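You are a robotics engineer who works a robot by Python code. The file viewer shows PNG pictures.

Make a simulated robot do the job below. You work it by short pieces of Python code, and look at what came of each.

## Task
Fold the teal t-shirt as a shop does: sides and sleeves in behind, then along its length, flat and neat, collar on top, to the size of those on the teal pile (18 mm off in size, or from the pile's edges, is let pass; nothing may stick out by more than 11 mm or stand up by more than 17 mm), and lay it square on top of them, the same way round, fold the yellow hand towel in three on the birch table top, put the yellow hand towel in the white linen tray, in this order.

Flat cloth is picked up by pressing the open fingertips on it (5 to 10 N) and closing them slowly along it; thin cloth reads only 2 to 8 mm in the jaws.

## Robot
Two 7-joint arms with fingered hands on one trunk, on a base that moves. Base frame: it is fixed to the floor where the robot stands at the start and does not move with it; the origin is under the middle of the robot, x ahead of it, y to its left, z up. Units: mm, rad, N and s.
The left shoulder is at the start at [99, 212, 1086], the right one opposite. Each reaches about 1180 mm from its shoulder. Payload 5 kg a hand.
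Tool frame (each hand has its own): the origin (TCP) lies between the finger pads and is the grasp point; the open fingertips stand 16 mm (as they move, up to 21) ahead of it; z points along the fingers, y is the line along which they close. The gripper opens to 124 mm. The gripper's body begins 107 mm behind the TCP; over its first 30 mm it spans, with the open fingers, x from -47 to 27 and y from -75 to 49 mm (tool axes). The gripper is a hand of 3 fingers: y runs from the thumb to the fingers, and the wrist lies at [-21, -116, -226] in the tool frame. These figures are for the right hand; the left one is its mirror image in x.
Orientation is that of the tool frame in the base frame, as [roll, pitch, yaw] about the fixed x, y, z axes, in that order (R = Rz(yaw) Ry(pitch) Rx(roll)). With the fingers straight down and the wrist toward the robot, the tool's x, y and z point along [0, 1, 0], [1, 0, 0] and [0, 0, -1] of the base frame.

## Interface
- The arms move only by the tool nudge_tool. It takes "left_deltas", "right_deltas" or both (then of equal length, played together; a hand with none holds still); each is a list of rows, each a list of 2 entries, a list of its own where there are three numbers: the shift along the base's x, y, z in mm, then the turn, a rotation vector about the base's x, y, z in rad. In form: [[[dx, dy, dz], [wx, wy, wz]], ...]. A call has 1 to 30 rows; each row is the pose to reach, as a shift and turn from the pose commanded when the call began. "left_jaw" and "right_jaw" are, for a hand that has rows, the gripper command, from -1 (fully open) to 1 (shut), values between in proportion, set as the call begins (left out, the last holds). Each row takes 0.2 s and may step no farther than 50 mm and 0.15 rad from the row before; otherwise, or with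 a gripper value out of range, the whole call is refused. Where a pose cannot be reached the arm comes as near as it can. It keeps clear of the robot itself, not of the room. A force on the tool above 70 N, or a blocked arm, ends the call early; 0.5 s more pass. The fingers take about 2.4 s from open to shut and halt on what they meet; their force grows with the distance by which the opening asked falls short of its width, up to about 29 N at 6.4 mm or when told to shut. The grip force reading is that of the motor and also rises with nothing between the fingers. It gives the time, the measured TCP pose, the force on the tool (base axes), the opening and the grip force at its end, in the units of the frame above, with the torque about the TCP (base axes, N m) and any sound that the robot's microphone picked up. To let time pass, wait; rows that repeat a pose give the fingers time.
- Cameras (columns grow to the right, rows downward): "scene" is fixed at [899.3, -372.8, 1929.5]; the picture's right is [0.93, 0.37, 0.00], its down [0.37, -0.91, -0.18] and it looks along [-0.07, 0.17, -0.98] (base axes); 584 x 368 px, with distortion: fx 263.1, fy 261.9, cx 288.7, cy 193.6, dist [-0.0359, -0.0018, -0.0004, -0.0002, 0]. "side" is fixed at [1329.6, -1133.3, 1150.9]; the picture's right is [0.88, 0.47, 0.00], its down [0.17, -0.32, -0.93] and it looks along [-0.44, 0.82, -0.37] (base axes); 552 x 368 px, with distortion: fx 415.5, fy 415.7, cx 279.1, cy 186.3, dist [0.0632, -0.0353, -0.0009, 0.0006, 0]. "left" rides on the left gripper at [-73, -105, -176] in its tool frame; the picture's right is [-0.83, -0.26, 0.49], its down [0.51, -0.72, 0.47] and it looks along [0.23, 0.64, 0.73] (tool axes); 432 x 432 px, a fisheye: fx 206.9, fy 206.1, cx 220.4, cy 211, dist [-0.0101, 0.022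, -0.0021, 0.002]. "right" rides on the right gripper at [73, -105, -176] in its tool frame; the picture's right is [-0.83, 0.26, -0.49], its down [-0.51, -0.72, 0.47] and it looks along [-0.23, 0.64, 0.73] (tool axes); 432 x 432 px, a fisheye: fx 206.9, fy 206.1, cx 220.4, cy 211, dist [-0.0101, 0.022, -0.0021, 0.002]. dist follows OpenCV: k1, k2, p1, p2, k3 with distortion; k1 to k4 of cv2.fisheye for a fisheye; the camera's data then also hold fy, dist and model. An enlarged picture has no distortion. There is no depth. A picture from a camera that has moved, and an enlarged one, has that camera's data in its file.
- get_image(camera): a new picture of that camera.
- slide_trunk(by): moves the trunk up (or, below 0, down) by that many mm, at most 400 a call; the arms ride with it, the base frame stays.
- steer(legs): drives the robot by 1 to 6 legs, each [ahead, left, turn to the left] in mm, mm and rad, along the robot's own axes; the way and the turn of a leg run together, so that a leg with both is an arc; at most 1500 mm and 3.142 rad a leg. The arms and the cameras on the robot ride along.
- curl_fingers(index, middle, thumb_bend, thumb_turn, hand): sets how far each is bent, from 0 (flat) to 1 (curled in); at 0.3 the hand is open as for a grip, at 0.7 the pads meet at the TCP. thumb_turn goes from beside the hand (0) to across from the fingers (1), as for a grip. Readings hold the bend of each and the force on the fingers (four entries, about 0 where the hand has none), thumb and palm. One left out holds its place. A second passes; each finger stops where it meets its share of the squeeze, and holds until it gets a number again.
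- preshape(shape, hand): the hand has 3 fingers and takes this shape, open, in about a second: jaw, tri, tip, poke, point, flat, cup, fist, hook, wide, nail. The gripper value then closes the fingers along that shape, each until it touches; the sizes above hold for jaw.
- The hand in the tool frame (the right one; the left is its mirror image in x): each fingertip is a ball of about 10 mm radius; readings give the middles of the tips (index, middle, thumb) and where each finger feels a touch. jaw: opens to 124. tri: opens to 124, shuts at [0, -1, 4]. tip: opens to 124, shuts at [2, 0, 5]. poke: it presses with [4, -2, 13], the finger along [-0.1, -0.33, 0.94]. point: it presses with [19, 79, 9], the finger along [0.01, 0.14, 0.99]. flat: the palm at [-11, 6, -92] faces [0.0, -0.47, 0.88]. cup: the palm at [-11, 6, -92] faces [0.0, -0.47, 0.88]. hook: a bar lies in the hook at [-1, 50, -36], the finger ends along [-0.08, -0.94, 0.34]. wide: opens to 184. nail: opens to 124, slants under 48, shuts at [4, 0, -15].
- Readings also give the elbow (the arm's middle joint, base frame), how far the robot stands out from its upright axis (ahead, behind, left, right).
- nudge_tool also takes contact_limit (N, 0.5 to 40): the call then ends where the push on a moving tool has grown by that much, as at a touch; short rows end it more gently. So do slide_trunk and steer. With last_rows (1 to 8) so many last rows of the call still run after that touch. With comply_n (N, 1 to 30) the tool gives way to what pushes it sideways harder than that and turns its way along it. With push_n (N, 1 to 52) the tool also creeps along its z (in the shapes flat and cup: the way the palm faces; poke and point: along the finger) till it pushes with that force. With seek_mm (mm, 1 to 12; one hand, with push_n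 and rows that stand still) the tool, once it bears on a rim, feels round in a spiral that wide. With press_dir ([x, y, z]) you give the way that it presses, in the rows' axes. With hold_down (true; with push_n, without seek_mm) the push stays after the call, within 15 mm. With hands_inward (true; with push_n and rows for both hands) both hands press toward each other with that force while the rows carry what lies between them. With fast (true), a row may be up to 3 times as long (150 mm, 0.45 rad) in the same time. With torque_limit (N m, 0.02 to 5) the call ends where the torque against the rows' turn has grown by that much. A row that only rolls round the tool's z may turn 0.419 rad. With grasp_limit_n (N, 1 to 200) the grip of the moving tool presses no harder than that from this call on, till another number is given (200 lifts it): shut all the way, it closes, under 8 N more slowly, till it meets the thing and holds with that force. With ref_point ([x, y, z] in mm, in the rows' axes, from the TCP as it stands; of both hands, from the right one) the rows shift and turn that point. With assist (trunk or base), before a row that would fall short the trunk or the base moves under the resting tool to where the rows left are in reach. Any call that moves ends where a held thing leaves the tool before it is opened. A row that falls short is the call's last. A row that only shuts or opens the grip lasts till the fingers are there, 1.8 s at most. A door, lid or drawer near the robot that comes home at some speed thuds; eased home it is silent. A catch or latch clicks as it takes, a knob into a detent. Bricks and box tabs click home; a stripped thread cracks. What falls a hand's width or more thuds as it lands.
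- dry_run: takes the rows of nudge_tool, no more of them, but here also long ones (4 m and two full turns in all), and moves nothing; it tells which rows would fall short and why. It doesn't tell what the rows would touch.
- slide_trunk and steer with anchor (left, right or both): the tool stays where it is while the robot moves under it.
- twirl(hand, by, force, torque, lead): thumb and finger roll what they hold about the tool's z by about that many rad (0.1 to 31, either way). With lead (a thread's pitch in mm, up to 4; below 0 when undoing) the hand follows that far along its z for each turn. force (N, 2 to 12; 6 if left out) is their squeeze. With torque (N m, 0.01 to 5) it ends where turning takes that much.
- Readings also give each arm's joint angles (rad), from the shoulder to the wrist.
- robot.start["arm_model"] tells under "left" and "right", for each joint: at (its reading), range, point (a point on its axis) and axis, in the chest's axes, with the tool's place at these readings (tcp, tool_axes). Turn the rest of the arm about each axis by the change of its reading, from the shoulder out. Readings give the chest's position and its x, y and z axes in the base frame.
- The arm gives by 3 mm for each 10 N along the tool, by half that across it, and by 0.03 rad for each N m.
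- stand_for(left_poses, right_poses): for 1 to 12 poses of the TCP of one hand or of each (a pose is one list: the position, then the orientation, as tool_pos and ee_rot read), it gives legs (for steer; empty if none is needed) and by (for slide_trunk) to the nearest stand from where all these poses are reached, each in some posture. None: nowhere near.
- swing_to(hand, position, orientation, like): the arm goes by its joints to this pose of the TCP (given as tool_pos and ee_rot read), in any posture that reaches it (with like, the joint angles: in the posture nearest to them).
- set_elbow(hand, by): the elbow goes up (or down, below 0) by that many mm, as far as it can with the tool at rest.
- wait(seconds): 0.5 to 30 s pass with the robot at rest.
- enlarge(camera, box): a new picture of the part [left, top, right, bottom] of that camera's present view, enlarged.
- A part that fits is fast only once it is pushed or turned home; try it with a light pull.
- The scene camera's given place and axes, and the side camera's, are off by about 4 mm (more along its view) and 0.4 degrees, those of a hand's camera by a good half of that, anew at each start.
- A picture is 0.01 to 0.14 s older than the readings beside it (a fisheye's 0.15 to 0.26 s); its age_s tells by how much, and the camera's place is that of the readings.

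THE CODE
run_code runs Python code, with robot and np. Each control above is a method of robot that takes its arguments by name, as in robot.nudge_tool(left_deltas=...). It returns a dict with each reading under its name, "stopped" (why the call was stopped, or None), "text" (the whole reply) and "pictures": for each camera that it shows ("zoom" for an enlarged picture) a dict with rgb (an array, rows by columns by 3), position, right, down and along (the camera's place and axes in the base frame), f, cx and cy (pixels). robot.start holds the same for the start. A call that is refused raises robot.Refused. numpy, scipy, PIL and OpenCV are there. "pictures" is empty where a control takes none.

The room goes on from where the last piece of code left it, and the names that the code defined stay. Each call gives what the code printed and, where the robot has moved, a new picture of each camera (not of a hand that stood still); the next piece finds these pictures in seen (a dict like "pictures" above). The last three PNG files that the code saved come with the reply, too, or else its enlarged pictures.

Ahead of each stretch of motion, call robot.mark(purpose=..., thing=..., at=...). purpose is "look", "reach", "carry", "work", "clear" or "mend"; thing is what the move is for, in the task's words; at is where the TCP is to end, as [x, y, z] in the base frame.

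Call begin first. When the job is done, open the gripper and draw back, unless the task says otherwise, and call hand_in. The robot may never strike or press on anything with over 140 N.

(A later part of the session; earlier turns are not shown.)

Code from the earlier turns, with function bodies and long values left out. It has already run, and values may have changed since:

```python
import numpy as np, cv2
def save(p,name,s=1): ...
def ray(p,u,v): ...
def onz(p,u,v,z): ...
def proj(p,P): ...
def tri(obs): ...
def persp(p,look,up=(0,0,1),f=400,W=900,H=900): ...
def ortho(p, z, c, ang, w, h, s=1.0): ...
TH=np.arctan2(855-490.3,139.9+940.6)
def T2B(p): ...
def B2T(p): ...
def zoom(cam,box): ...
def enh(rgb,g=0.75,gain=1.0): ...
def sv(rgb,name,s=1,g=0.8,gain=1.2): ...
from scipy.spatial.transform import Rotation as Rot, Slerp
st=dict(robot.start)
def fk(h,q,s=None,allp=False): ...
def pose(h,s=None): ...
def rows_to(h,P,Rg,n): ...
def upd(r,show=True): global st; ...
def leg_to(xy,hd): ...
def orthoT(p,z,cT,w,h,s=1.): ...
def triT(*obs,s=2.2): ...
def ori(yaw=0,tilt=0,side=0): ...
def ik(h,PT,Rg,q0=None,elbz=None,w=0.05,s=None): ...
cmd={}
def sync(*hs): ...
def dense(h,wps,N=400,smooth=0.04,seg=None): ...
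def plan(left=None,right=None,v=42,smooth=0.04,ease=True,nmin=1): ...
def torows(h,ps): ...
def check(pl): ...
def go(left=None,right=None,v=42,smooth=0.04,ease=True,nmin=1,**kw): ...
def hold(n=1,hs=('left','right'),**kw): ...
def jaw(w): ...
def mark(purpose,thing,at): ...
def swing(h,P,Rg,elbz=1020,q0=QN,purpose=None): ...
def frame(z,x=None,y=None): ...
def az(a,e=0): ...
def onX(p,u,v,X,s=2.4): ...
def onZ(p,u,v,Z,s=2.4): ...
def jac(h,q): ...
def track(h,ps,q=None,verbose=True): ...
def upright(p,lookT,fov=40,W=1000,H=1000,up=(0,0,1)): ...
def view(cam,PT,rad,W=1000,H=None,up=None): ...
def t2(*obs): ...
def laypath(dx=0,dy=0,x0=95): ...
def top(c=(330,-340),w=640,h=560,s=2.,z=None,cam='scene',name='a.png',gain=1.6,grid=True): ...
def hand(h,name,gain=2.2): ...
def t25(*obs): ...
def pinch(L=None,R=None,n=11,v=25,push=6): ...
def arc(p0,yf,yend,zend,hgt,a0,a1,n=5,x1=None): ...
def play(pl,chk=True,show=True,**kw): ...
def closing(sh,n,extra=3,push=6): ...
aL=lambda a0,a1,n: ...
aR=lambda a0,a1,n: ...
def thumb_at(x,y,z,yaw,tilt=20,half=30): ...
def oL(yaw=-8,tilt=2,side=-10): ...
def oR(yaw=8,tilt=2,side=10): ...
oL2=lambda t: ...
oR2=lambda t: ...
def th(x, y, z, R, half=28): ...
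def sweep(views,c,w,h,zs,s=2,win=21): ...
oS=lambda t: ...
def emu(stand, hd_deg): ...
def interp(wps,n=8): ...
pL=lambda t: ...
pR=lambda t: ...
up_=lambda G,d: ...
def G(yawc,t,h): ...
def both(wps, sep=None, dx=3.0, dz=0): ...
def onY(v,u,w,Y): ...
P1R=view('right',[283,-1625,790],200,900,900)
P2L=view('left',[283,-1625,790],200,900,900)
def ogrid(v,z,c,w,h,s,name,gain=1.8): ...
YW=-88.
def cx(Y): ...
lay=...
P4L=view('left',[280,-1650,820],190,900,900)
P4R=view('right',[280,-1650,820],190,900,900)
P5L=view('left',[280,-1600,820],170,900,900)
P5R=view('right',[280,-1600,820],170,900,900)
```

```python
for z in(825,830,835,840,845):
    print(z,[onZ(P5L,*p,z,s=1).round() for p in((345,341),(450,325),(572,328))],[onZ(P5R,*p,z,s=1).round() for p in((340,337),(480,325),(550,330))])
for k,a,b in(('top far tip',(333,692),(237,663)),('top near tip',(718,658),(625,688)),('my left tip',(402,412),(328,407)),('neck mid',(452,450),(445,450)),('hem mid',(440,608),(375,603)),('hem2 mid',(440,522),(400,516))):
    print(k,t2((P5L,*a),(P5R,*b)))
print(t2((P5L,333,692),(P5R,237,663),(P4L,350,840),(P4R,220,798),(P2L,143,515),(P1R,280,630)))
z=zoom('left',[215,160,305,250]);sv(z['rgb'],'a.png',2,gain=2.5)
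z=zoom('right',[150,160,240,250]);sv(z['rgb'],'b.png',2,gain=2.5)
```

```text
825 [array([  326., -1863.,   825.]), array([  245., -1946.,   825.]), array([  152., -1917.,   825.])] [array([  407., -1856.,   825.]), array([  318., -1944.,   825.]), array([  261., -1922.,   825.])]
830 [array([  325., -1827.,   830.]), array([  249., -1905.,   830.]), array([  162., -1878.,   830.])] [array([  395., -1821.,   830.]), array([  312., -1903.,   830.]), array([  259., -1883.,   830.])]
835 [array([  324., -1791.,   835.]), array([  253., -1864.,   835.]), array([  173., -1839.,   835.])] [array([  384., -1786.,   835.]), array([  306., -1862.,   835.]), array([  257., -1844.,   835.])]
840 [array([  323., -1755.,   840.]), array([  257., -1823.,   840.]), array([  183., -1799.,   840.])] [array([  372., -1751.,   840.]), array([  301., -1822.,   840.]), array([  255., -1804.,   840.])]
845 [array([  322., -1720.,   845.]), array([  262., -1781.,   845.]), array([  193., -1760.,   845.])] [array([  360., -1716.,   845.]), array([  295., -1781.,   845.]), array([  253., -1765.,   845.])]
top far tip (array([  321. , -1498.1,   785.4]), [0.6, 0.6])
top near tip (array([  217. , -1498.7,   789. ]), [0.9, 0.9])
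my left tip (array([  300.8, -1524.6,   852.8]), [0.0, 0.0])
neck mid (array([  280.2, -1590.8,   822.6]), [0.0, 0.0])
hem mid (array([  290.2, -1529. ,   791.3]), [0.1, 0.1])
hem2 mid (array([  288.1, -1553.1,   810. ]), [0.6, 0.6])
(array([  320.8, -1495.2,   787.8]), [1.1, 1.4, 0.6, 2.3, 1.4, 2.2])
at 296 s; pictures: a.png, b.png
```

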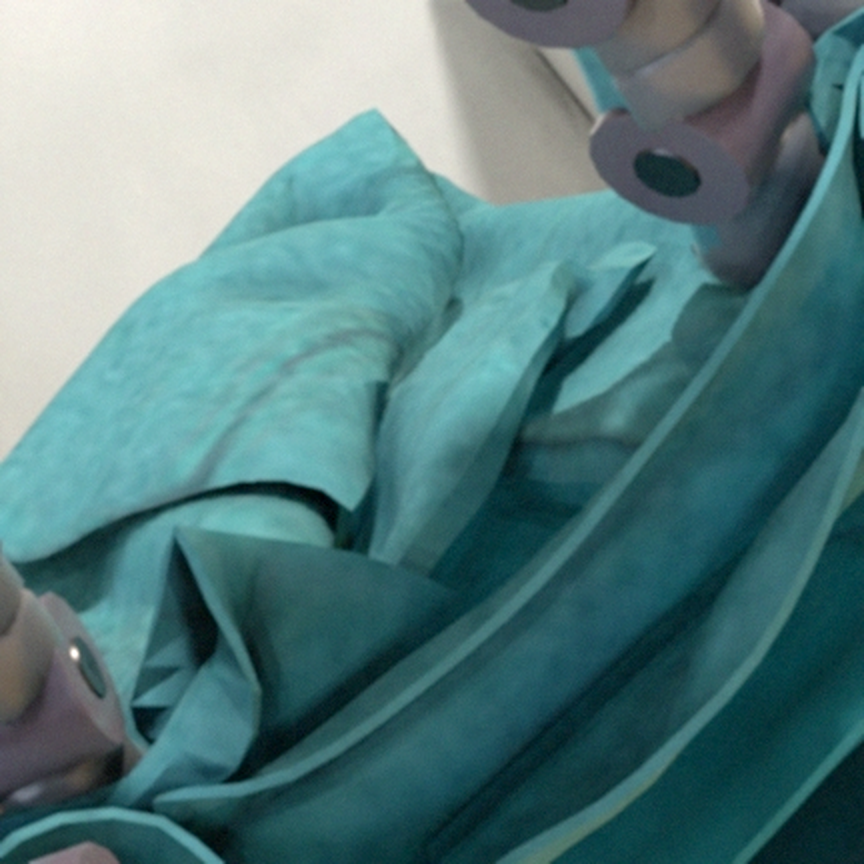

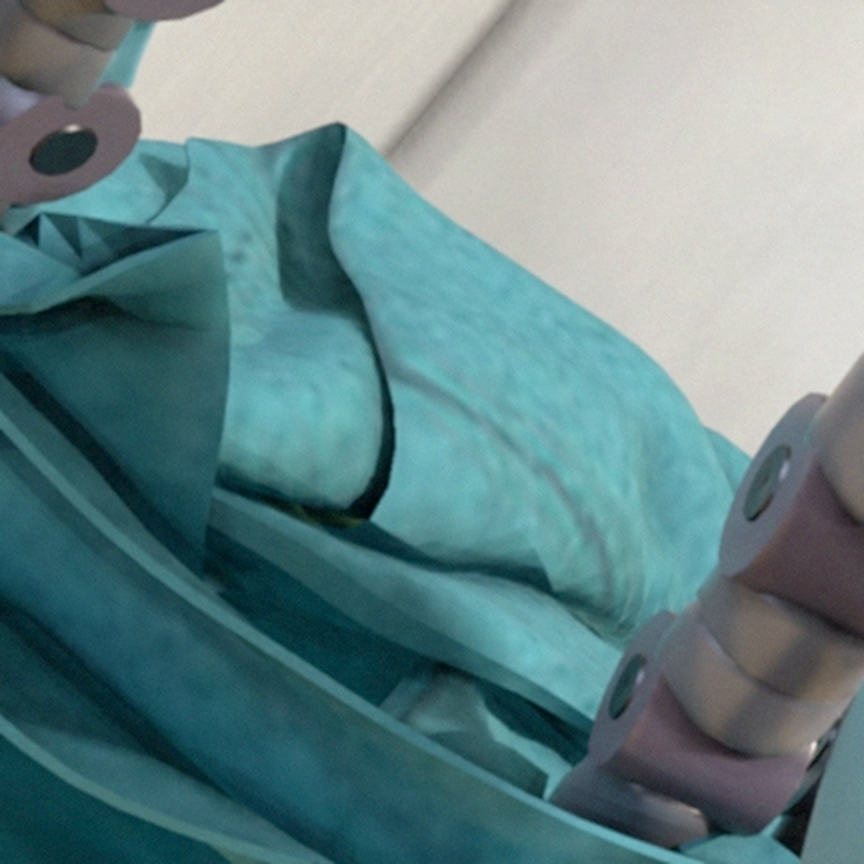

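```python
mark('clear','teal t-shirt',[275,-1522,836])
r=go(**both([([275,-1521,836],YW,34)]),v=12,nmin=5,left_jaw=jaw(36),right_jaw=jaw(36))
P6L=view('left',[280,-1580,820],150,900,900);P6R=view('right',[280,-1580,820],150,900,900)
sv(P6L['rgb'],'a.png',1,gain=2.2);sv(P6R['rgb'],'b.png',1,gain=2.2)
def tips(h):
    P,R_=pose(h);M=Rot.from_euler('z',-TH)*R_;return [(B2T(P)+M.apply(t)).round().tolist() for t in st[h+'_fingertips']]
print(tips('left'),tips('right'))
```

```text
t 297.3 stopped: None
  left T [  336.6 -1517.7   836.6] F [ 0.1 -0.6 -0.3] w 34.7 gf 6.6 ff [0.0, 0.0, 0.0, 0.1, 0.1, 0.1] elb [ 283. -889. 1021.] q [0.49, 0.86, -0.41, 1.69, 1.68, -0.56, -1.02]
  right T [  211.5 -1524.4   836.5] F [0.4 1.  0.2] w 36.8 gf 0.0 ff [0.0, 0.0, 0.0, 0.1, 0.1, 0.0] elb [ -239. -1562.  1043.] q [1.23, 0.12, -1.69, 1.68, -0.2, -1.83, 1.69]
  | left joints allow a turn about the tool's z of: [2.793, -0.175] | right joints allow a turn about the tool's z of: [1.396, -2.094]
[[323.0, -1535.0, 844.0], [345.0, -1545.0, 847.0], [341.0, -1502.0, 827.0]] [[229.0, -1547.0, 844.0], [207.0, -1555.0, 848.0], [202.0, -1503.0, 819.0]]
at 298 s; pictures: scene, right, left, side, a.png, b.png
```

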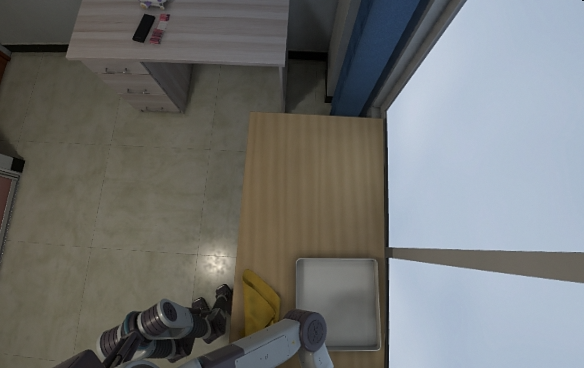

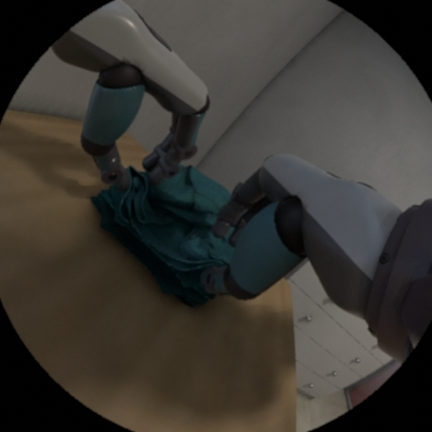

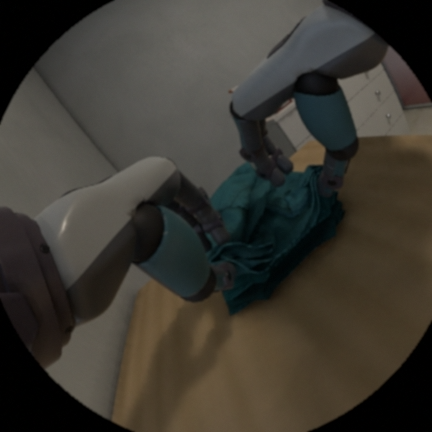

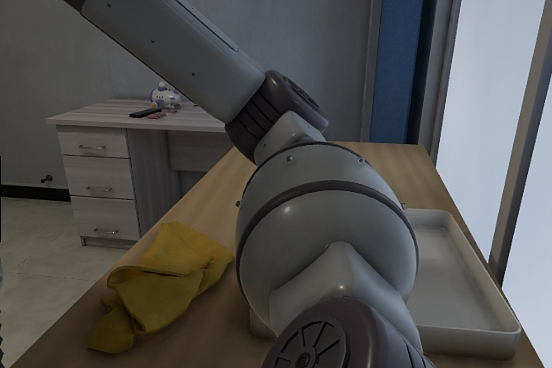

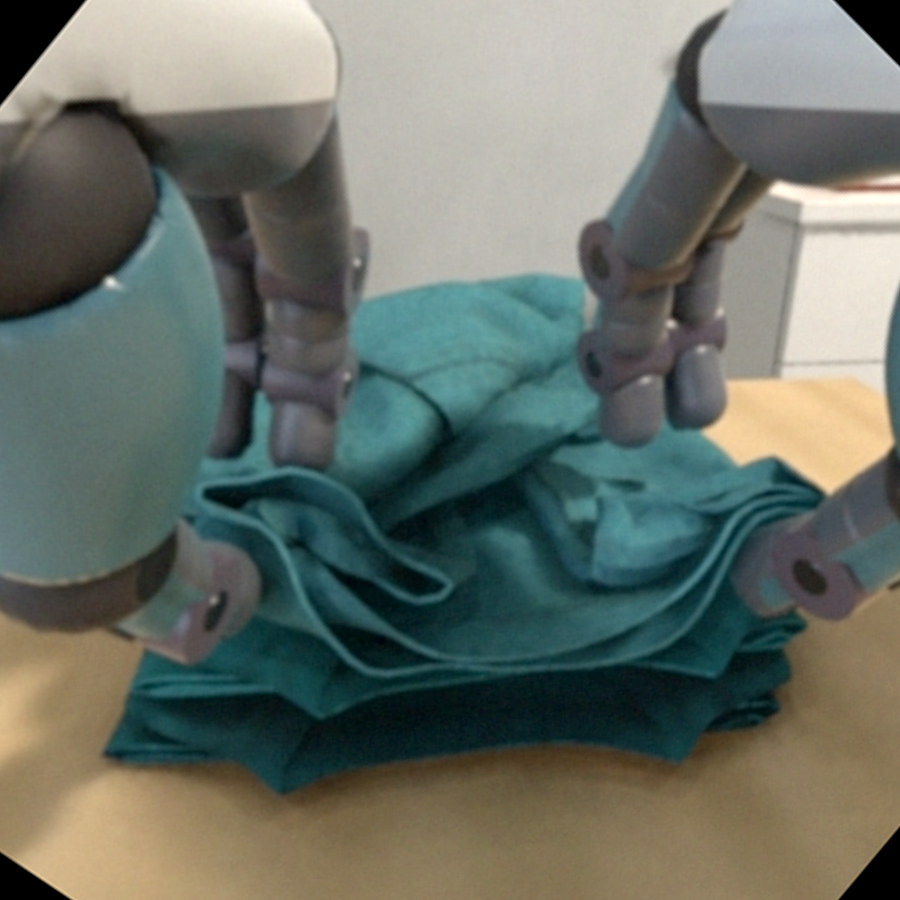

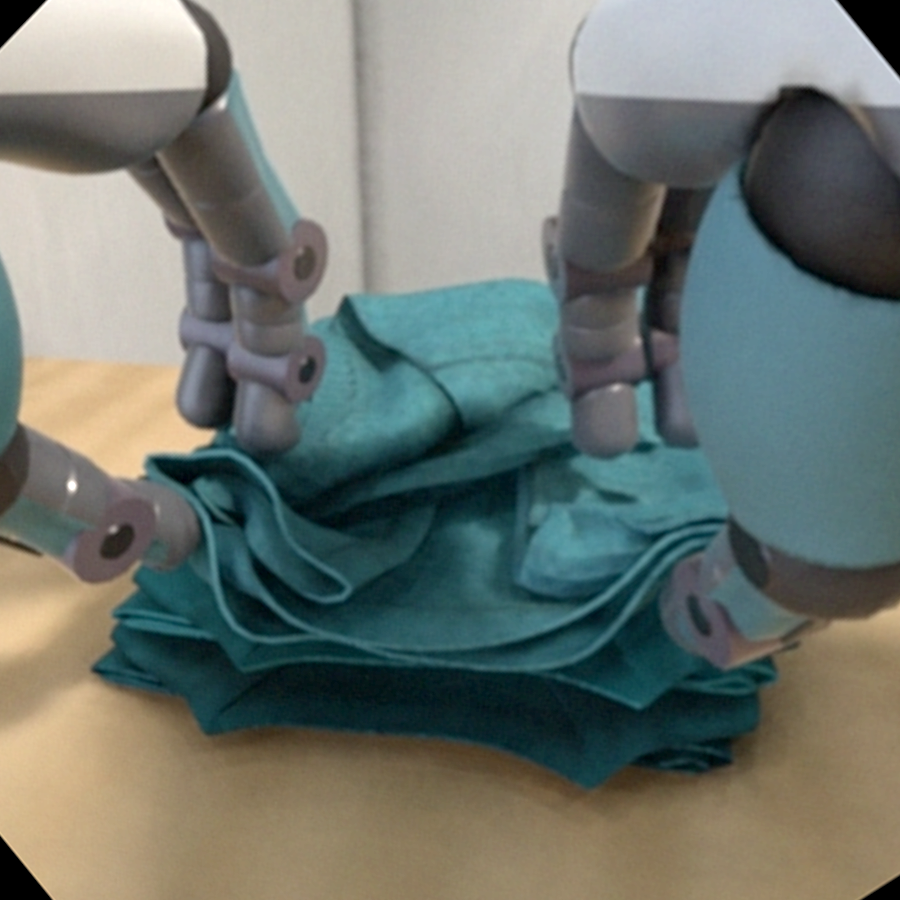

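```python
mark('clear','teal t-shirt',[277,-1640,985])
r=go(**both([([275,-1497,840],YW,32),([275,-1478,862],YW,26),([275,-1500,930],YW,14),([277,-1640,985],YW,4)],sep=140),v=26)
P7L=view('left',[280,-1620,820],185,1000,1000,up=(0,-1,0));P7R=view('right',[280,-1620,820],185,1000,1000,up=(0,-1,0))
ogrid(P7L,820,(280,-1620),340,280,3,'a.png',gain=2.0);ogrid(P7R,820,(280,-1620),340,280,3,'b.png',gain=2.0);
```

```text
t 300.9 stopped: None
  left T [  348.2 -1635.3   985.2] F [-0.4  0.8 -0.5] w 35.8 gf 0.1 ff [0.0, 0.0, 0.0, 0.1, 0.0, 0.0] elb [  346. -1104.  1108.] q [1.18, 0.7, -0.72, 1.48, 1.3, -1.24, -0.35]
  right T [  208.2 -1644.2   984.5] F [ 0.2 -0.5 -0.1] w 36.5 gf 0.0 ff [0.0, 0.0, 0.1, 0.0, 0.1, 0.1] elb [ -290. -1626.  1104.] q [1.34, 0.29, -1.18, 1.73, 0.43, -1.68, 1.38]
  | left joints allow a turn about the tool's z of: [2.443, -1.222] | right joints allow a turn about the tool's z of: [1.571, -4.189]
at 301 s; pictures: scene, right, left, side, a.png, b.png
```

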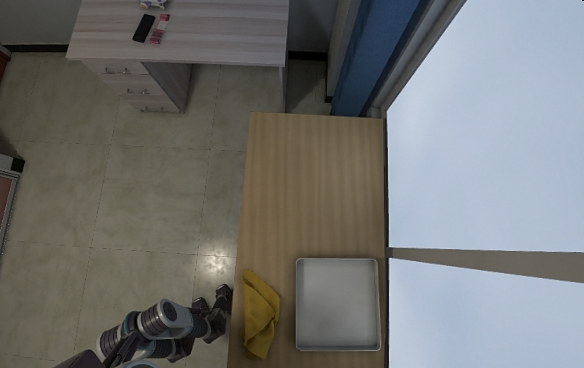

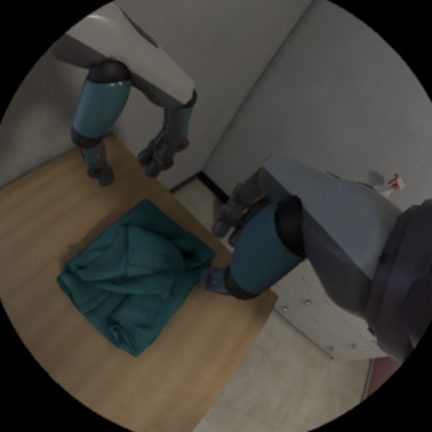

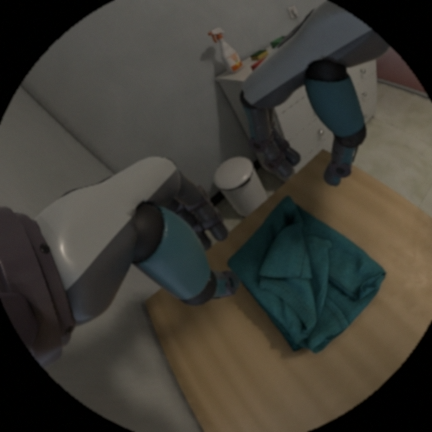

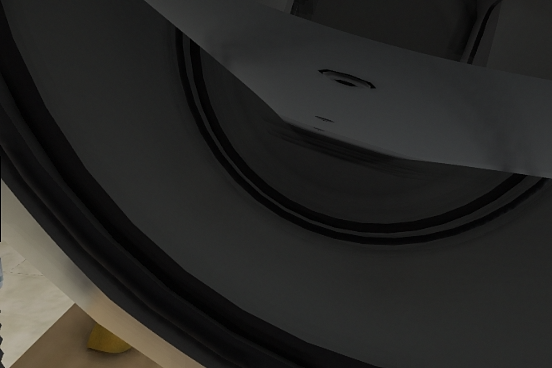

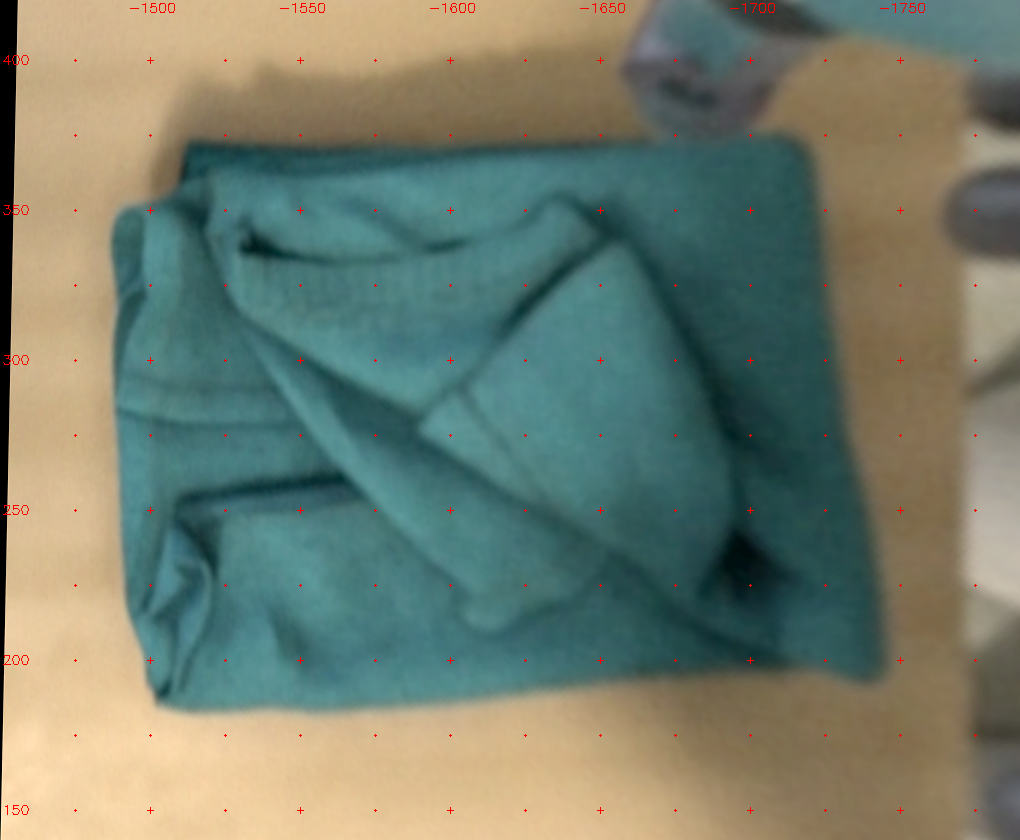

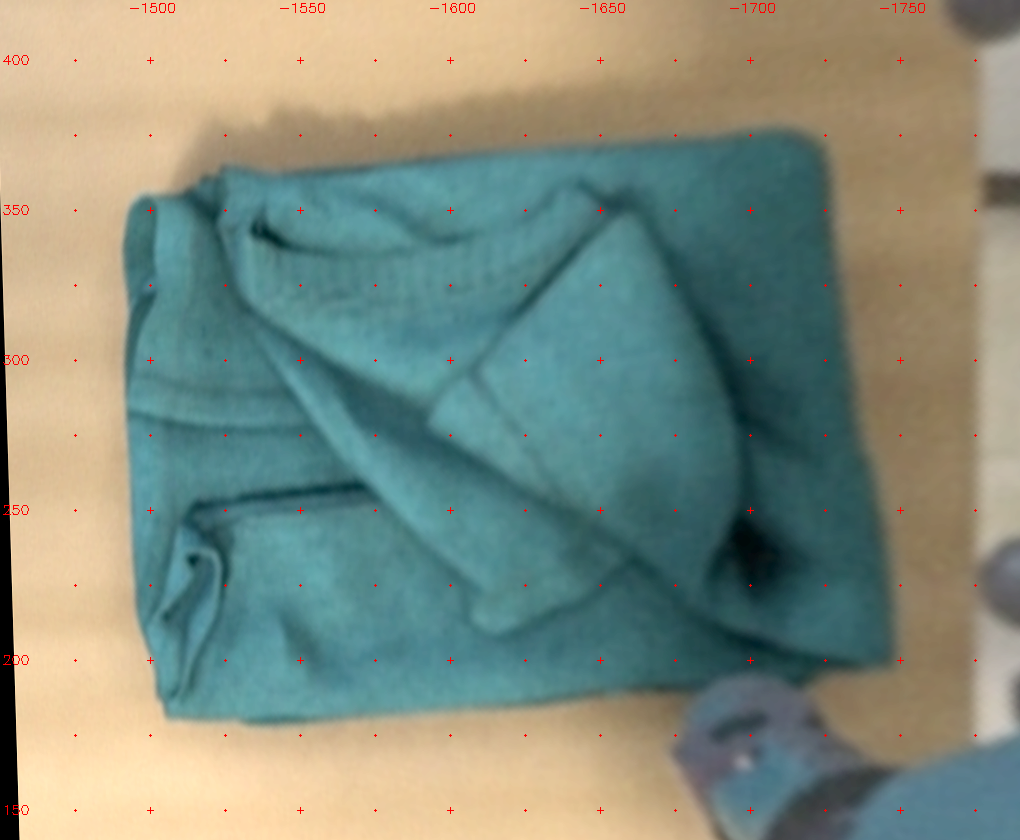

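```python
def oP(v,X,Y,z=820):
    q=proj(v,T2B([[X,Y,z]]))[0];return (v,q[0],q[1])
pts={'r shoulder':((338,-1657),(349,-1660),(345,297),(340,337)),'r neck tip':((353,-1635),(358,-1641),None,None),'sleeve kink':((277,-1590),(279,-1593),(463,428),(445,450)),'l sleeve end':((211,-1612),(210,-1614),None,None),'l shoulder':((363,-1521),(365,-1523),None,None),'near fold corner':((193,-1745),(198,-1748),None,None),'hem near corner':((184,-1503),(181,-1505),None,None),'l neck':((338,-1531),(342,-1535),None,None)}
for k,(a,b,c,d) in pts.items():
    o=[oP(P7L,*a),oP(P7R,*b)];print(k,t2(*o),t2(*o,(P6R,*c),(P5R,*d)) if c else '')
a=view('left',[300,-1620,835],110,1000,1000,up=(0,-1,0));sv(a['rgb'],'a.png',1,gain=2.6);A7=a
b=view('right',[300,-1620,835],110,1000,1000,up=(0,-1,0));sv(b['rgb'],'b.png',1,gain=2.6);B7=b
```

```text
r shoulder (array([  336.1, -1643.9,   855.9]), [1.6, 1.6]) (array([  336.1, -1644.3,   854.9]), [1.6, 1.6, 0.9, 0.4])
r neck tip (array([  351.5, -1632.4,   836. ]), [2.9, 2.9]) 
sleeve kink (array([  277.9, -1590.1,   826.9]), [1.5, 1.5]) (array([  278.4, -1590.7,   823.3]), [1.7, 1.6, 0.9, 1.8])
l sleeve end (array([  209.7, -1614.1,   816.1]), [0.9, 0.9]) 
l shoulder (array([  362.2, -1521.9,   826.9]), [1.1, 1.1]) 
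near fold corner (array([  199.7, -1734.1,   838.7]), [1.4, 1.4]) 
hem near corner (array([  179.3, -1503.5,   807.8]), [0.9, 0.9]) 
l neck (array([  337.3, -1532.4,   833.9]), [2.1, 2.1])
at 301 s; pictures: a.png, b.png
```

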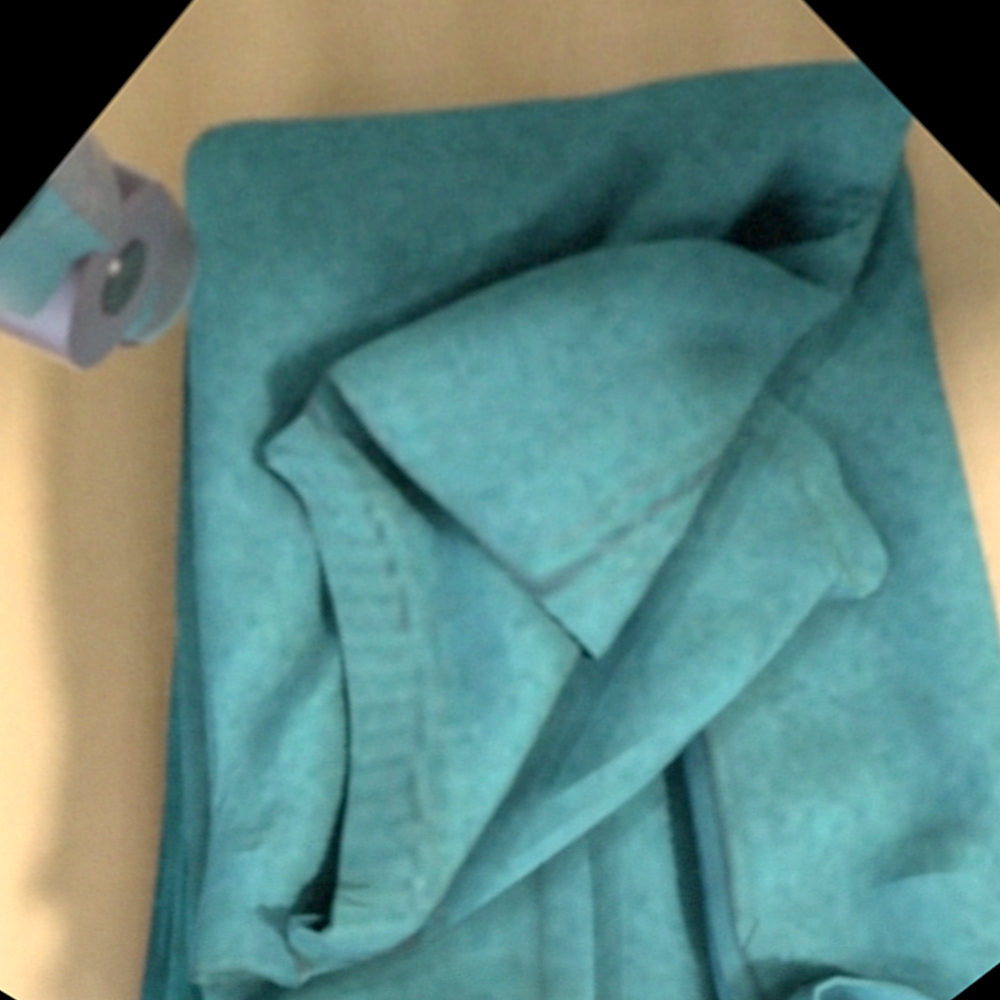

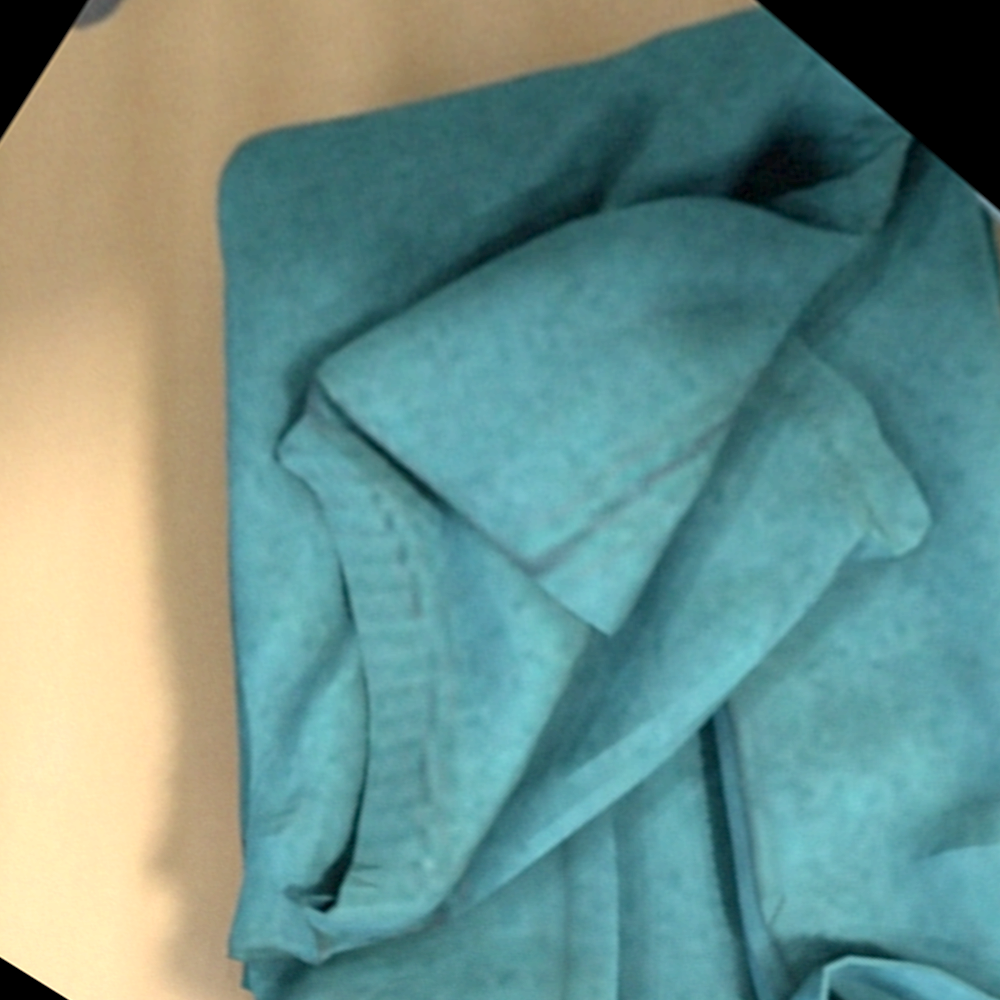

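```python
PA=np.array([313,-1635,852.]);oA=ori(-69,-25,0);ow=np.r_[az(-69)[:2],0]
Lw=[([420,-1600,975],ori(-112,4,-5)),([452,-1565,935],ori(-118,8,-5))]
Rw=[(PA+ow*10+[-35,0,95],ori(-70,-14,3)),(PA+ow*14+[0,0,42],oA),(PA+ow*14+[0,0,9],oA)]
unf=[(PA,oA),([297,-1621,888],ori(-58,-18)),([258,-1588,903],ori(-36,0)),([222,-1558,880],ori(-14,16)),([207,-1546,848],ori(0,25))]
pl=plan(right=Rw+unf,v=40);print(check(pl));o=track('right',pl['right']);print([np.round(x[0][[3,5]],2).tolist() for x in o])
pl=plan(left=Lw,v=40);print(check(pl))
```

```text
(False, 'right hand would fall short: row 5, 6 (row 5: the arm would meet the other arm; short by 9.0 mm and 0.017 rad; another posture of the arm reaches the last pose; with assist the robot looks for a place from which the rows are in reach)\nright fingertips at the last pose, as now bent (base frame): [[1203.0, -1243.0, 855.0], [1211.0, -1264.0, 855.0], [1157.0, -1267.0, 832.0]]')
right end q [1.2, 0.55, -1.43, 1.77, 0.54, -0.43, 0.49] elb [ -428. -1626.  1068.] min elb z 1059 max err 0.0
[[1.66, -1.67], [1.53, -1.65], [1.34, -1.62], [1.13, -1.58], [0.95, -1.54], [1.02, -1.52], [1.14, -1.51], [1.27, -1.49], [1.38, -1.45], [1.48, -1.4], [1.57, -1.34], [1.65, -1.26], [1.71, -1.16], [1.75, -1.05], [1.79, -0.93], [1.81, -0.8], [1.8, -0.64], [1.78, -0.5], [1.77, -0.43]]
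(True, 'every row is in reach\nleft fingertips at the last pose, as now bent (base frame): [[1406.0, -1225.0, 934.0], [1430.0, -1228.0, 932.0], [1423.0, -1170.0, 926.0]]')
at 301 s; pictures: scene, side
```

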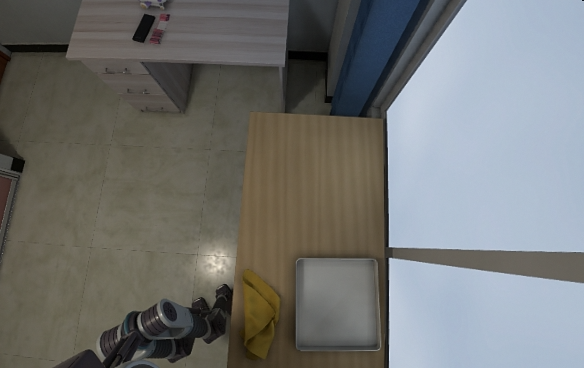

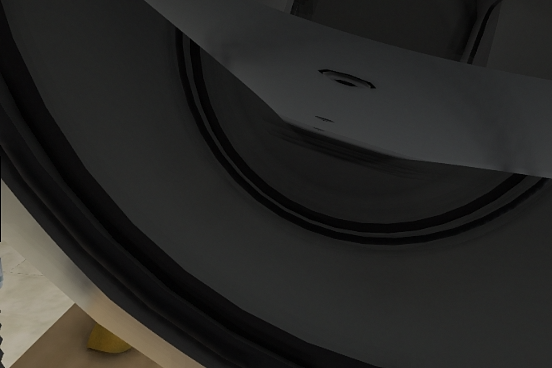

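```python
mark('mend','teal t-shirt',PA)
pl=plan(right=Rw,v=20);n=len(pl['right']);pq=plan(left=Lw,v=30)['left'];pl['left']=pq+[pq[-1]]*(n-len(pq))
r=play(pl,right_jaw=jaw(46))
print(tips('right'))
A8=view('left',[315,-1640,845],80,900,900);sv(A8['rgb'],'a.png',1,gain=2.6)
B8=view('right',[315,-1640,845],80,900,900,up=(0.36,-0.93,0));sv(B8['rgb'],'b.png',1,gain=2.6)
```

```text
t 303.6 stopped: None
  left T [  453.2 -1564.2   933. ] F [-0.3  0.4 -1.1] w 35.8 gf 0.2 ff [0.0, 0.0, 0.1, 0.1, 0.0, 0.0] elb [  349. -1065.  1100.] q [1.1, 0.76, -0.59, 1.22, 1.62, -1.28, -0.94]
  right T [  318.1 -1647.5   861.5] F [1.2 0.1 0. ] w 44.3 gf 0.1 ff [0.1, 0.0, 0.0, 0.0, 0.1, 0.0] elb [ -138. -1565.  1150.] q [1.45, -0.05, -1.29, 0.9, 0.88, -1.44, 1.1]
  | left joints allow a turn about the tool's z of: [1.92, -3.84] | right joints allow a turn about the tool's z of: [0.698, -1.396]
[[336.0, -1671.0, 843.0], [314.0, -1678.0, 844.0], [307.0, -1617.0, 872.0]]
at 304 s; pictures: scene, right, left, side, a.png, b.png
```

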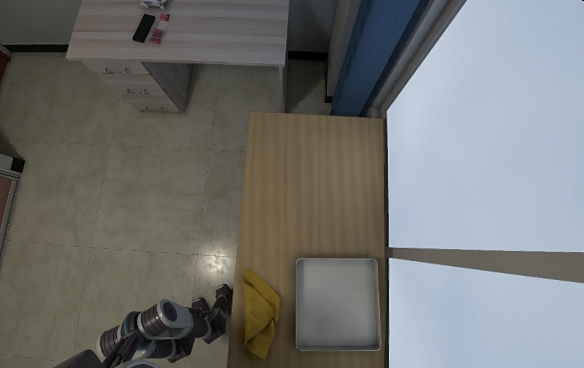

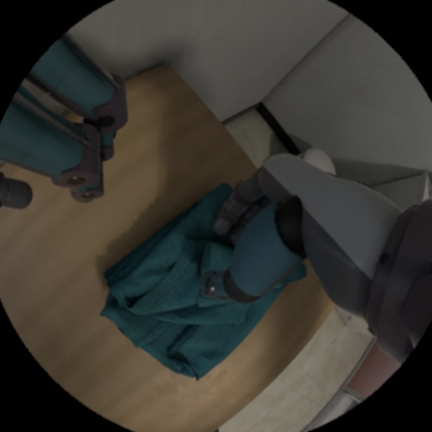

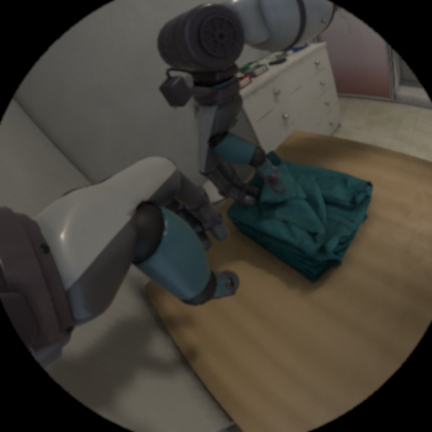

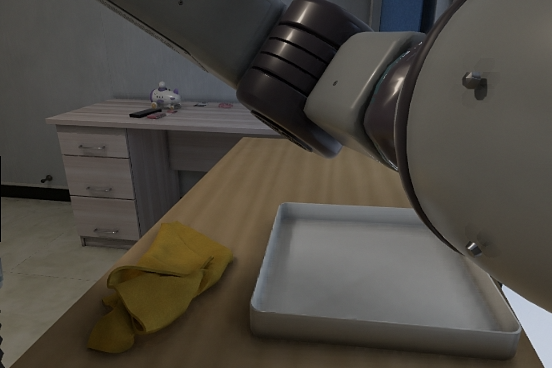

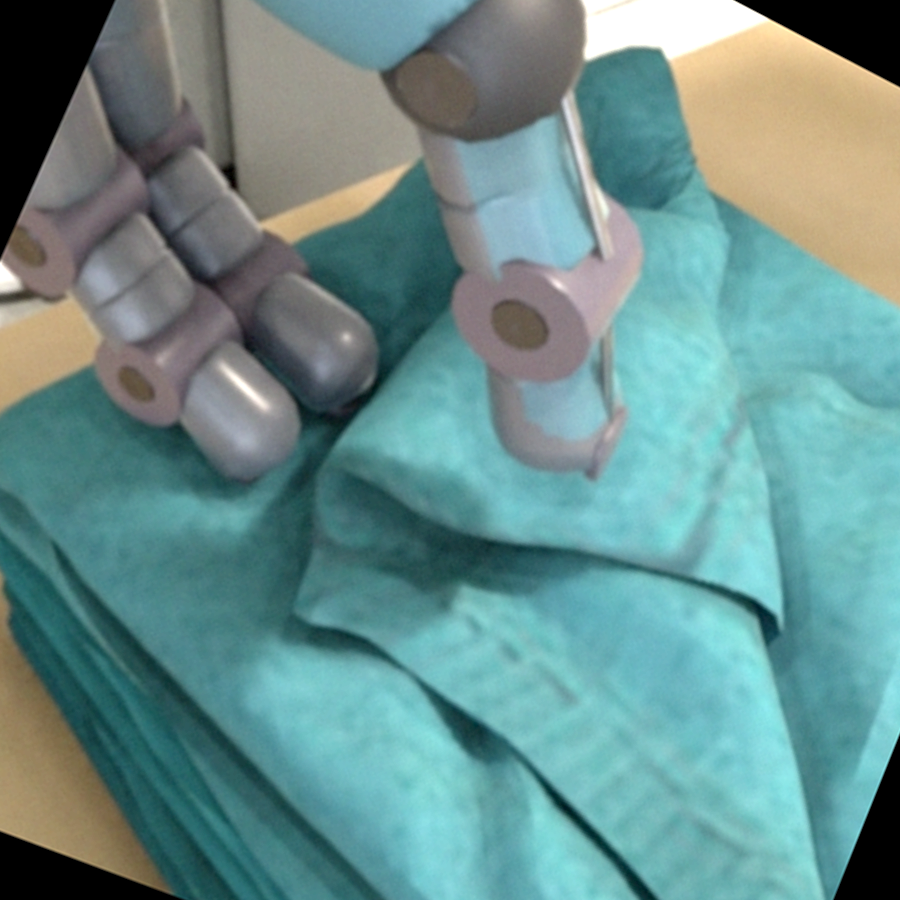

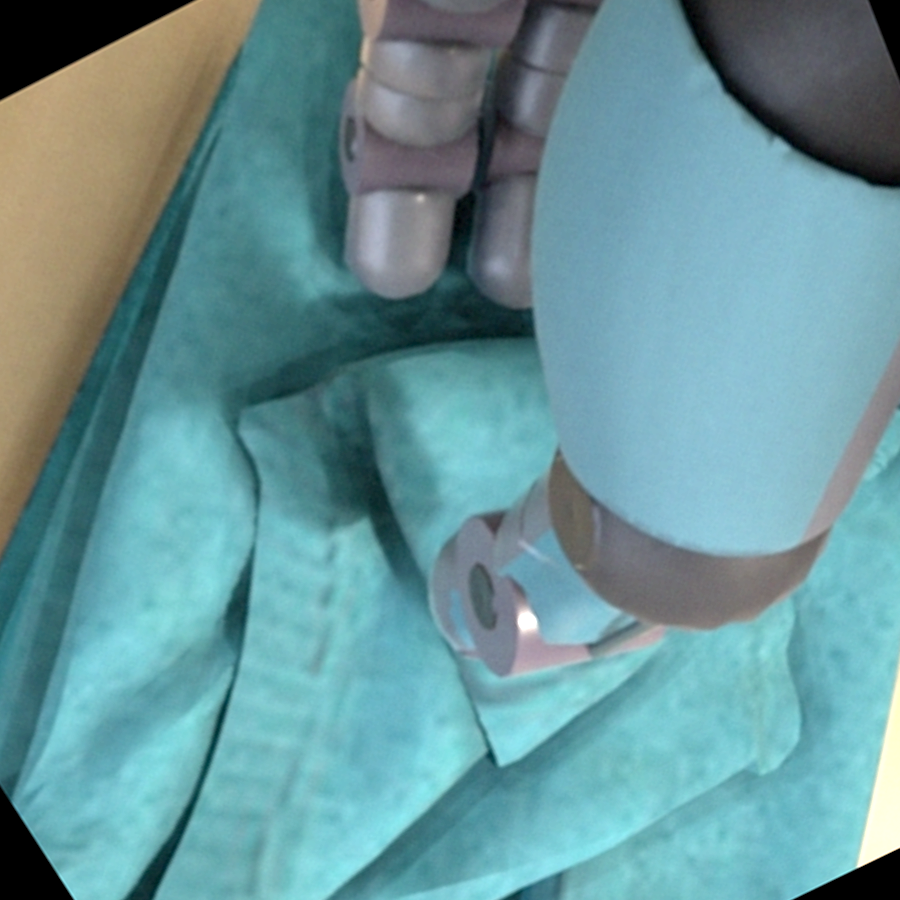

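```python
p0=cmd['right'][0];p1=PA-ow*5+[0,0,3]
play({'right':[(p0+(p1-p0)*f+[0,0,dz],oA) for f,dz in((0.3,-2),(0.6,-2),(0.8,-1),(0.9,0),(1,0),(1,0),(1,0),(1,0))]},chk=False,right_jaw=1)
print(st['right_fingertips'])
A8=view('left',[315,-1640,845],80,900,900);sv(A8['rgb'],'a.png',1,gain=2.6)
r=go(right=[([304,-1625,872],ori(-66,-23)),([292,-1617,892],ori(-56,-17))],v=14)
A9=view('left',[290,-1620,860],110,900,900);sv(A9['rgb'],'b.png',1,gain=2.6)
hand('right','c.png',gain=2.6)
```

```text
t 305.8 stopped: None
  left T [  453.  -1564.3   933. ] F [-0.9  0.2  0.6] w 35.8 gf 0.2 ff [0.0, 0.0, 0.0, 0.0, 0.0, 0.1] elb [  349. -1065.  1100.] q [1.1, 0.76, -0.59, 1.22, 1.62, -1.28, -0.94]
  right T [  310.4 -1631.2   855. ] F [ 0.3 -0.1 -0.1] w 0.1 gf 0.2 ff [0.1, 0.0, 0.0, 0.1, 0.0, 0.1] elb [ -153. -1575.  1150.] q [1.46, -0.02, -1.36, 0.96, 0.92, -1.43, 1.17]
  | right joints allow a turn about the tool's z of: [0.698, -1.571]
[[7.3, 11.9, 5.8], [-15.8, 6.1, 7.3], [0.0, -12.6, 4.9]]
t 308.6 stopped: None
  left T [  452.8 -1564.4   933.2] F [-0.4  0.  -0.2] w 35.8 gf 0.1 ff [0.0, 0.0, 0.0, 0.0, 0.0, 0.0] elb [  349. -1065.  1100.] q [1.1, 0.76, -0.59, 1.22, 1.62, -1.28, -0.94]
  right T [  293.4 -1618.3   891.7] F [ 0.5 -0.3  0.3] w 0.1 gf 29.1 ff [0.1, 0.0, 0.1, 0.0, 0.0, 0.1] elb [ -191. -1608.  1159.] q [1.49, 0.1, -1.4, 1.25, 0.86, -1.4, 1.12]
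  | right joints allow a turn about the tool's z of: [1.396, -1.745]
at 309 s; pictures: scene, right, side, a.png, b.png, c.png
```

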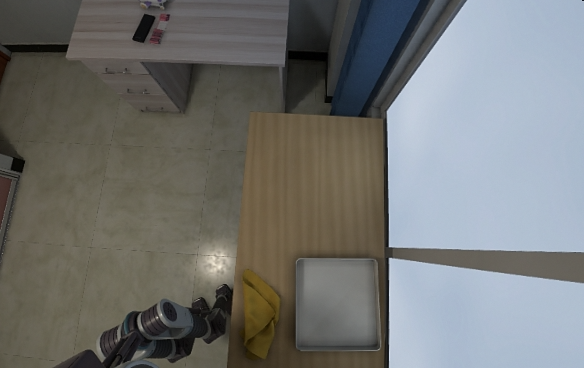

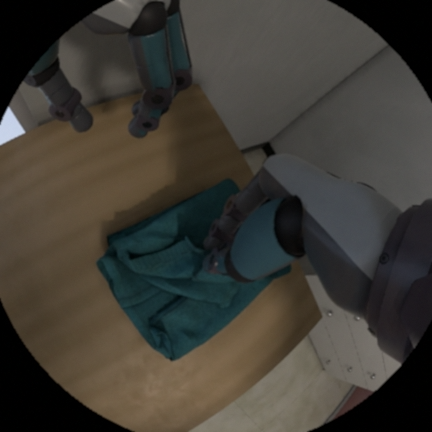

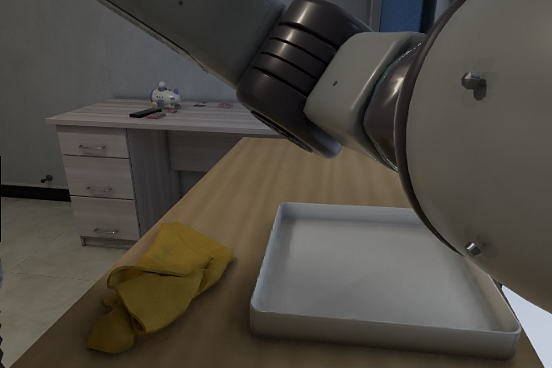

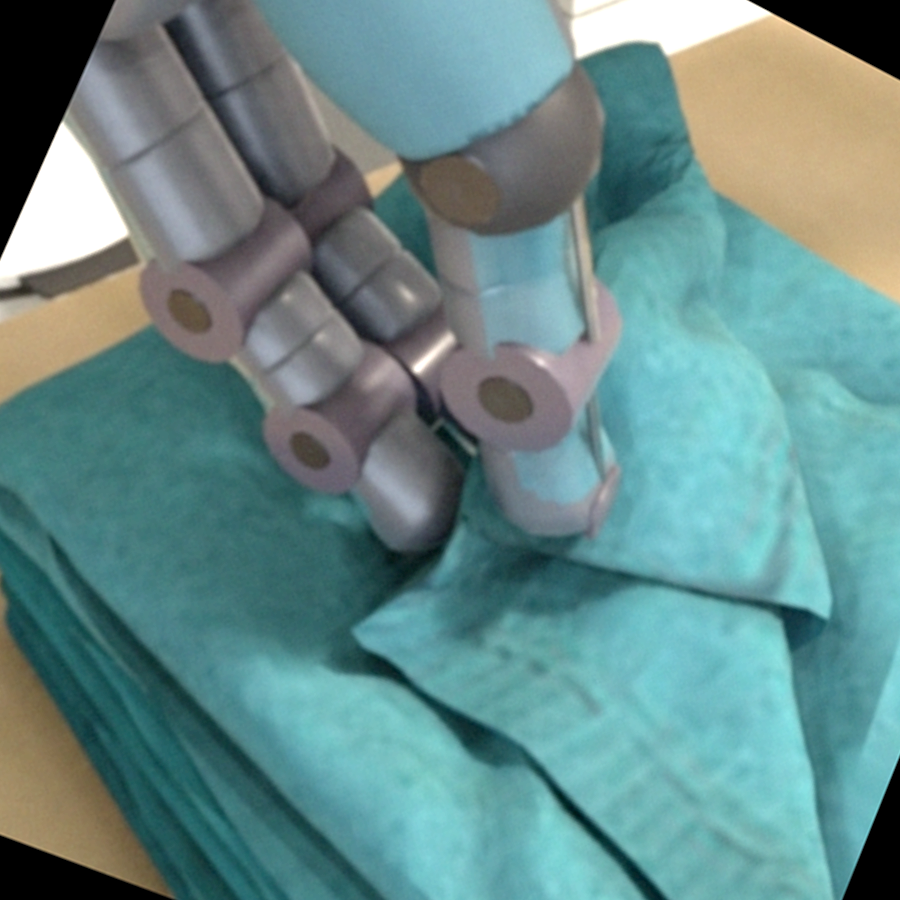

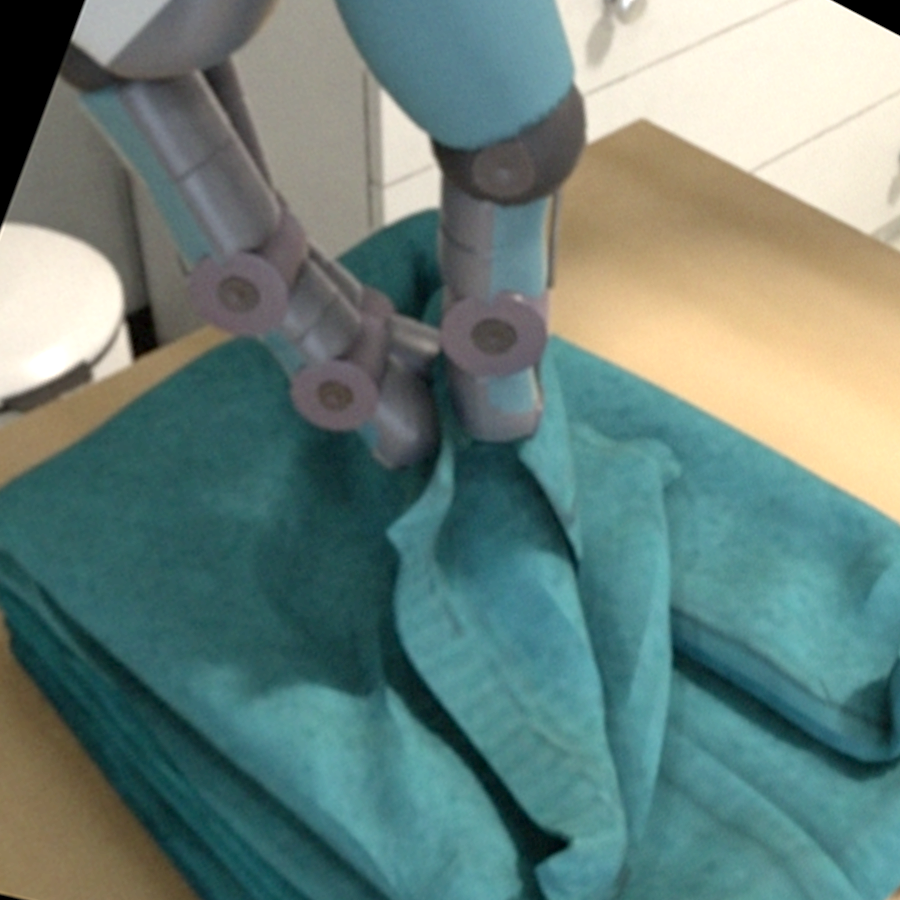

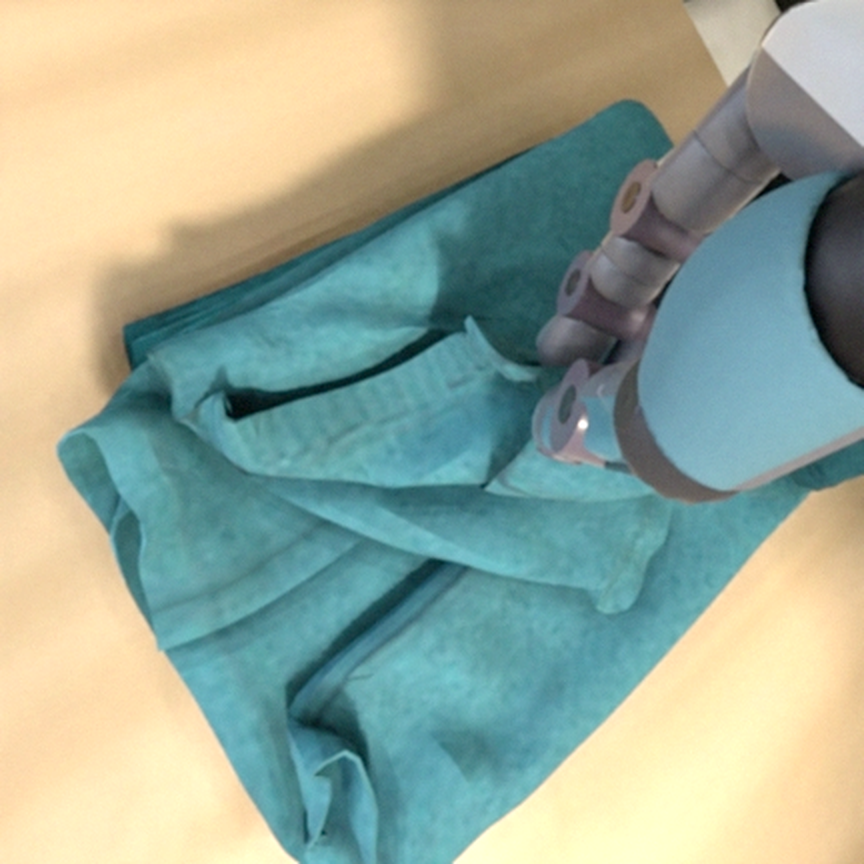

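```python
r=go(right=[([258,-1588,905],ori(-36,0)),([222,-1558,884],ori(-14,15)),([203,-1543,852],ori(0,24))],v=18)
A10=view('left',[280,-1610,825],170,1000,900);sv(A10['rgb'],'a.png',1,gain=2.4)
B10=view('right',[280,-1610,825],170,1000,900);sv(B10['rgb'],'b.png',1,gain=2.4)
ogrid(A10,824,(280,-1620),340,280,3,'c.png',gain=2.2);
```

```text
t 313.8 stopped: None
  left T [  453.  -1564.3   933.1] F [ 0.4 -0.3  0.3] w 35.8 gf 0.1 ff [0.0, 0.0, 0.1, 0.1, 0.0, 0.0] elb [  349. -1064.  1102.] q [1.09, 0.76, -0.59, 1.22, 1.62, -1.28, -0.94]
  right T [  199.4 -1542.1   850.1] F [-0.6 -0.5  0.1] w 0.1 gf 28.7 ff [0.1, 0.0, 0.0, 0.0, 0.1, 0.0] elb [ -420. -1651.  1115.] q [1.33, 0.56, -1.6, 1.79, 0.4, -0.4, 0.75]
  | right joints allow a turn about the tool's z of: [2.618, -5.236]
at 314 s; pictures: scene, right, side, a.png, b.png, c.png
```

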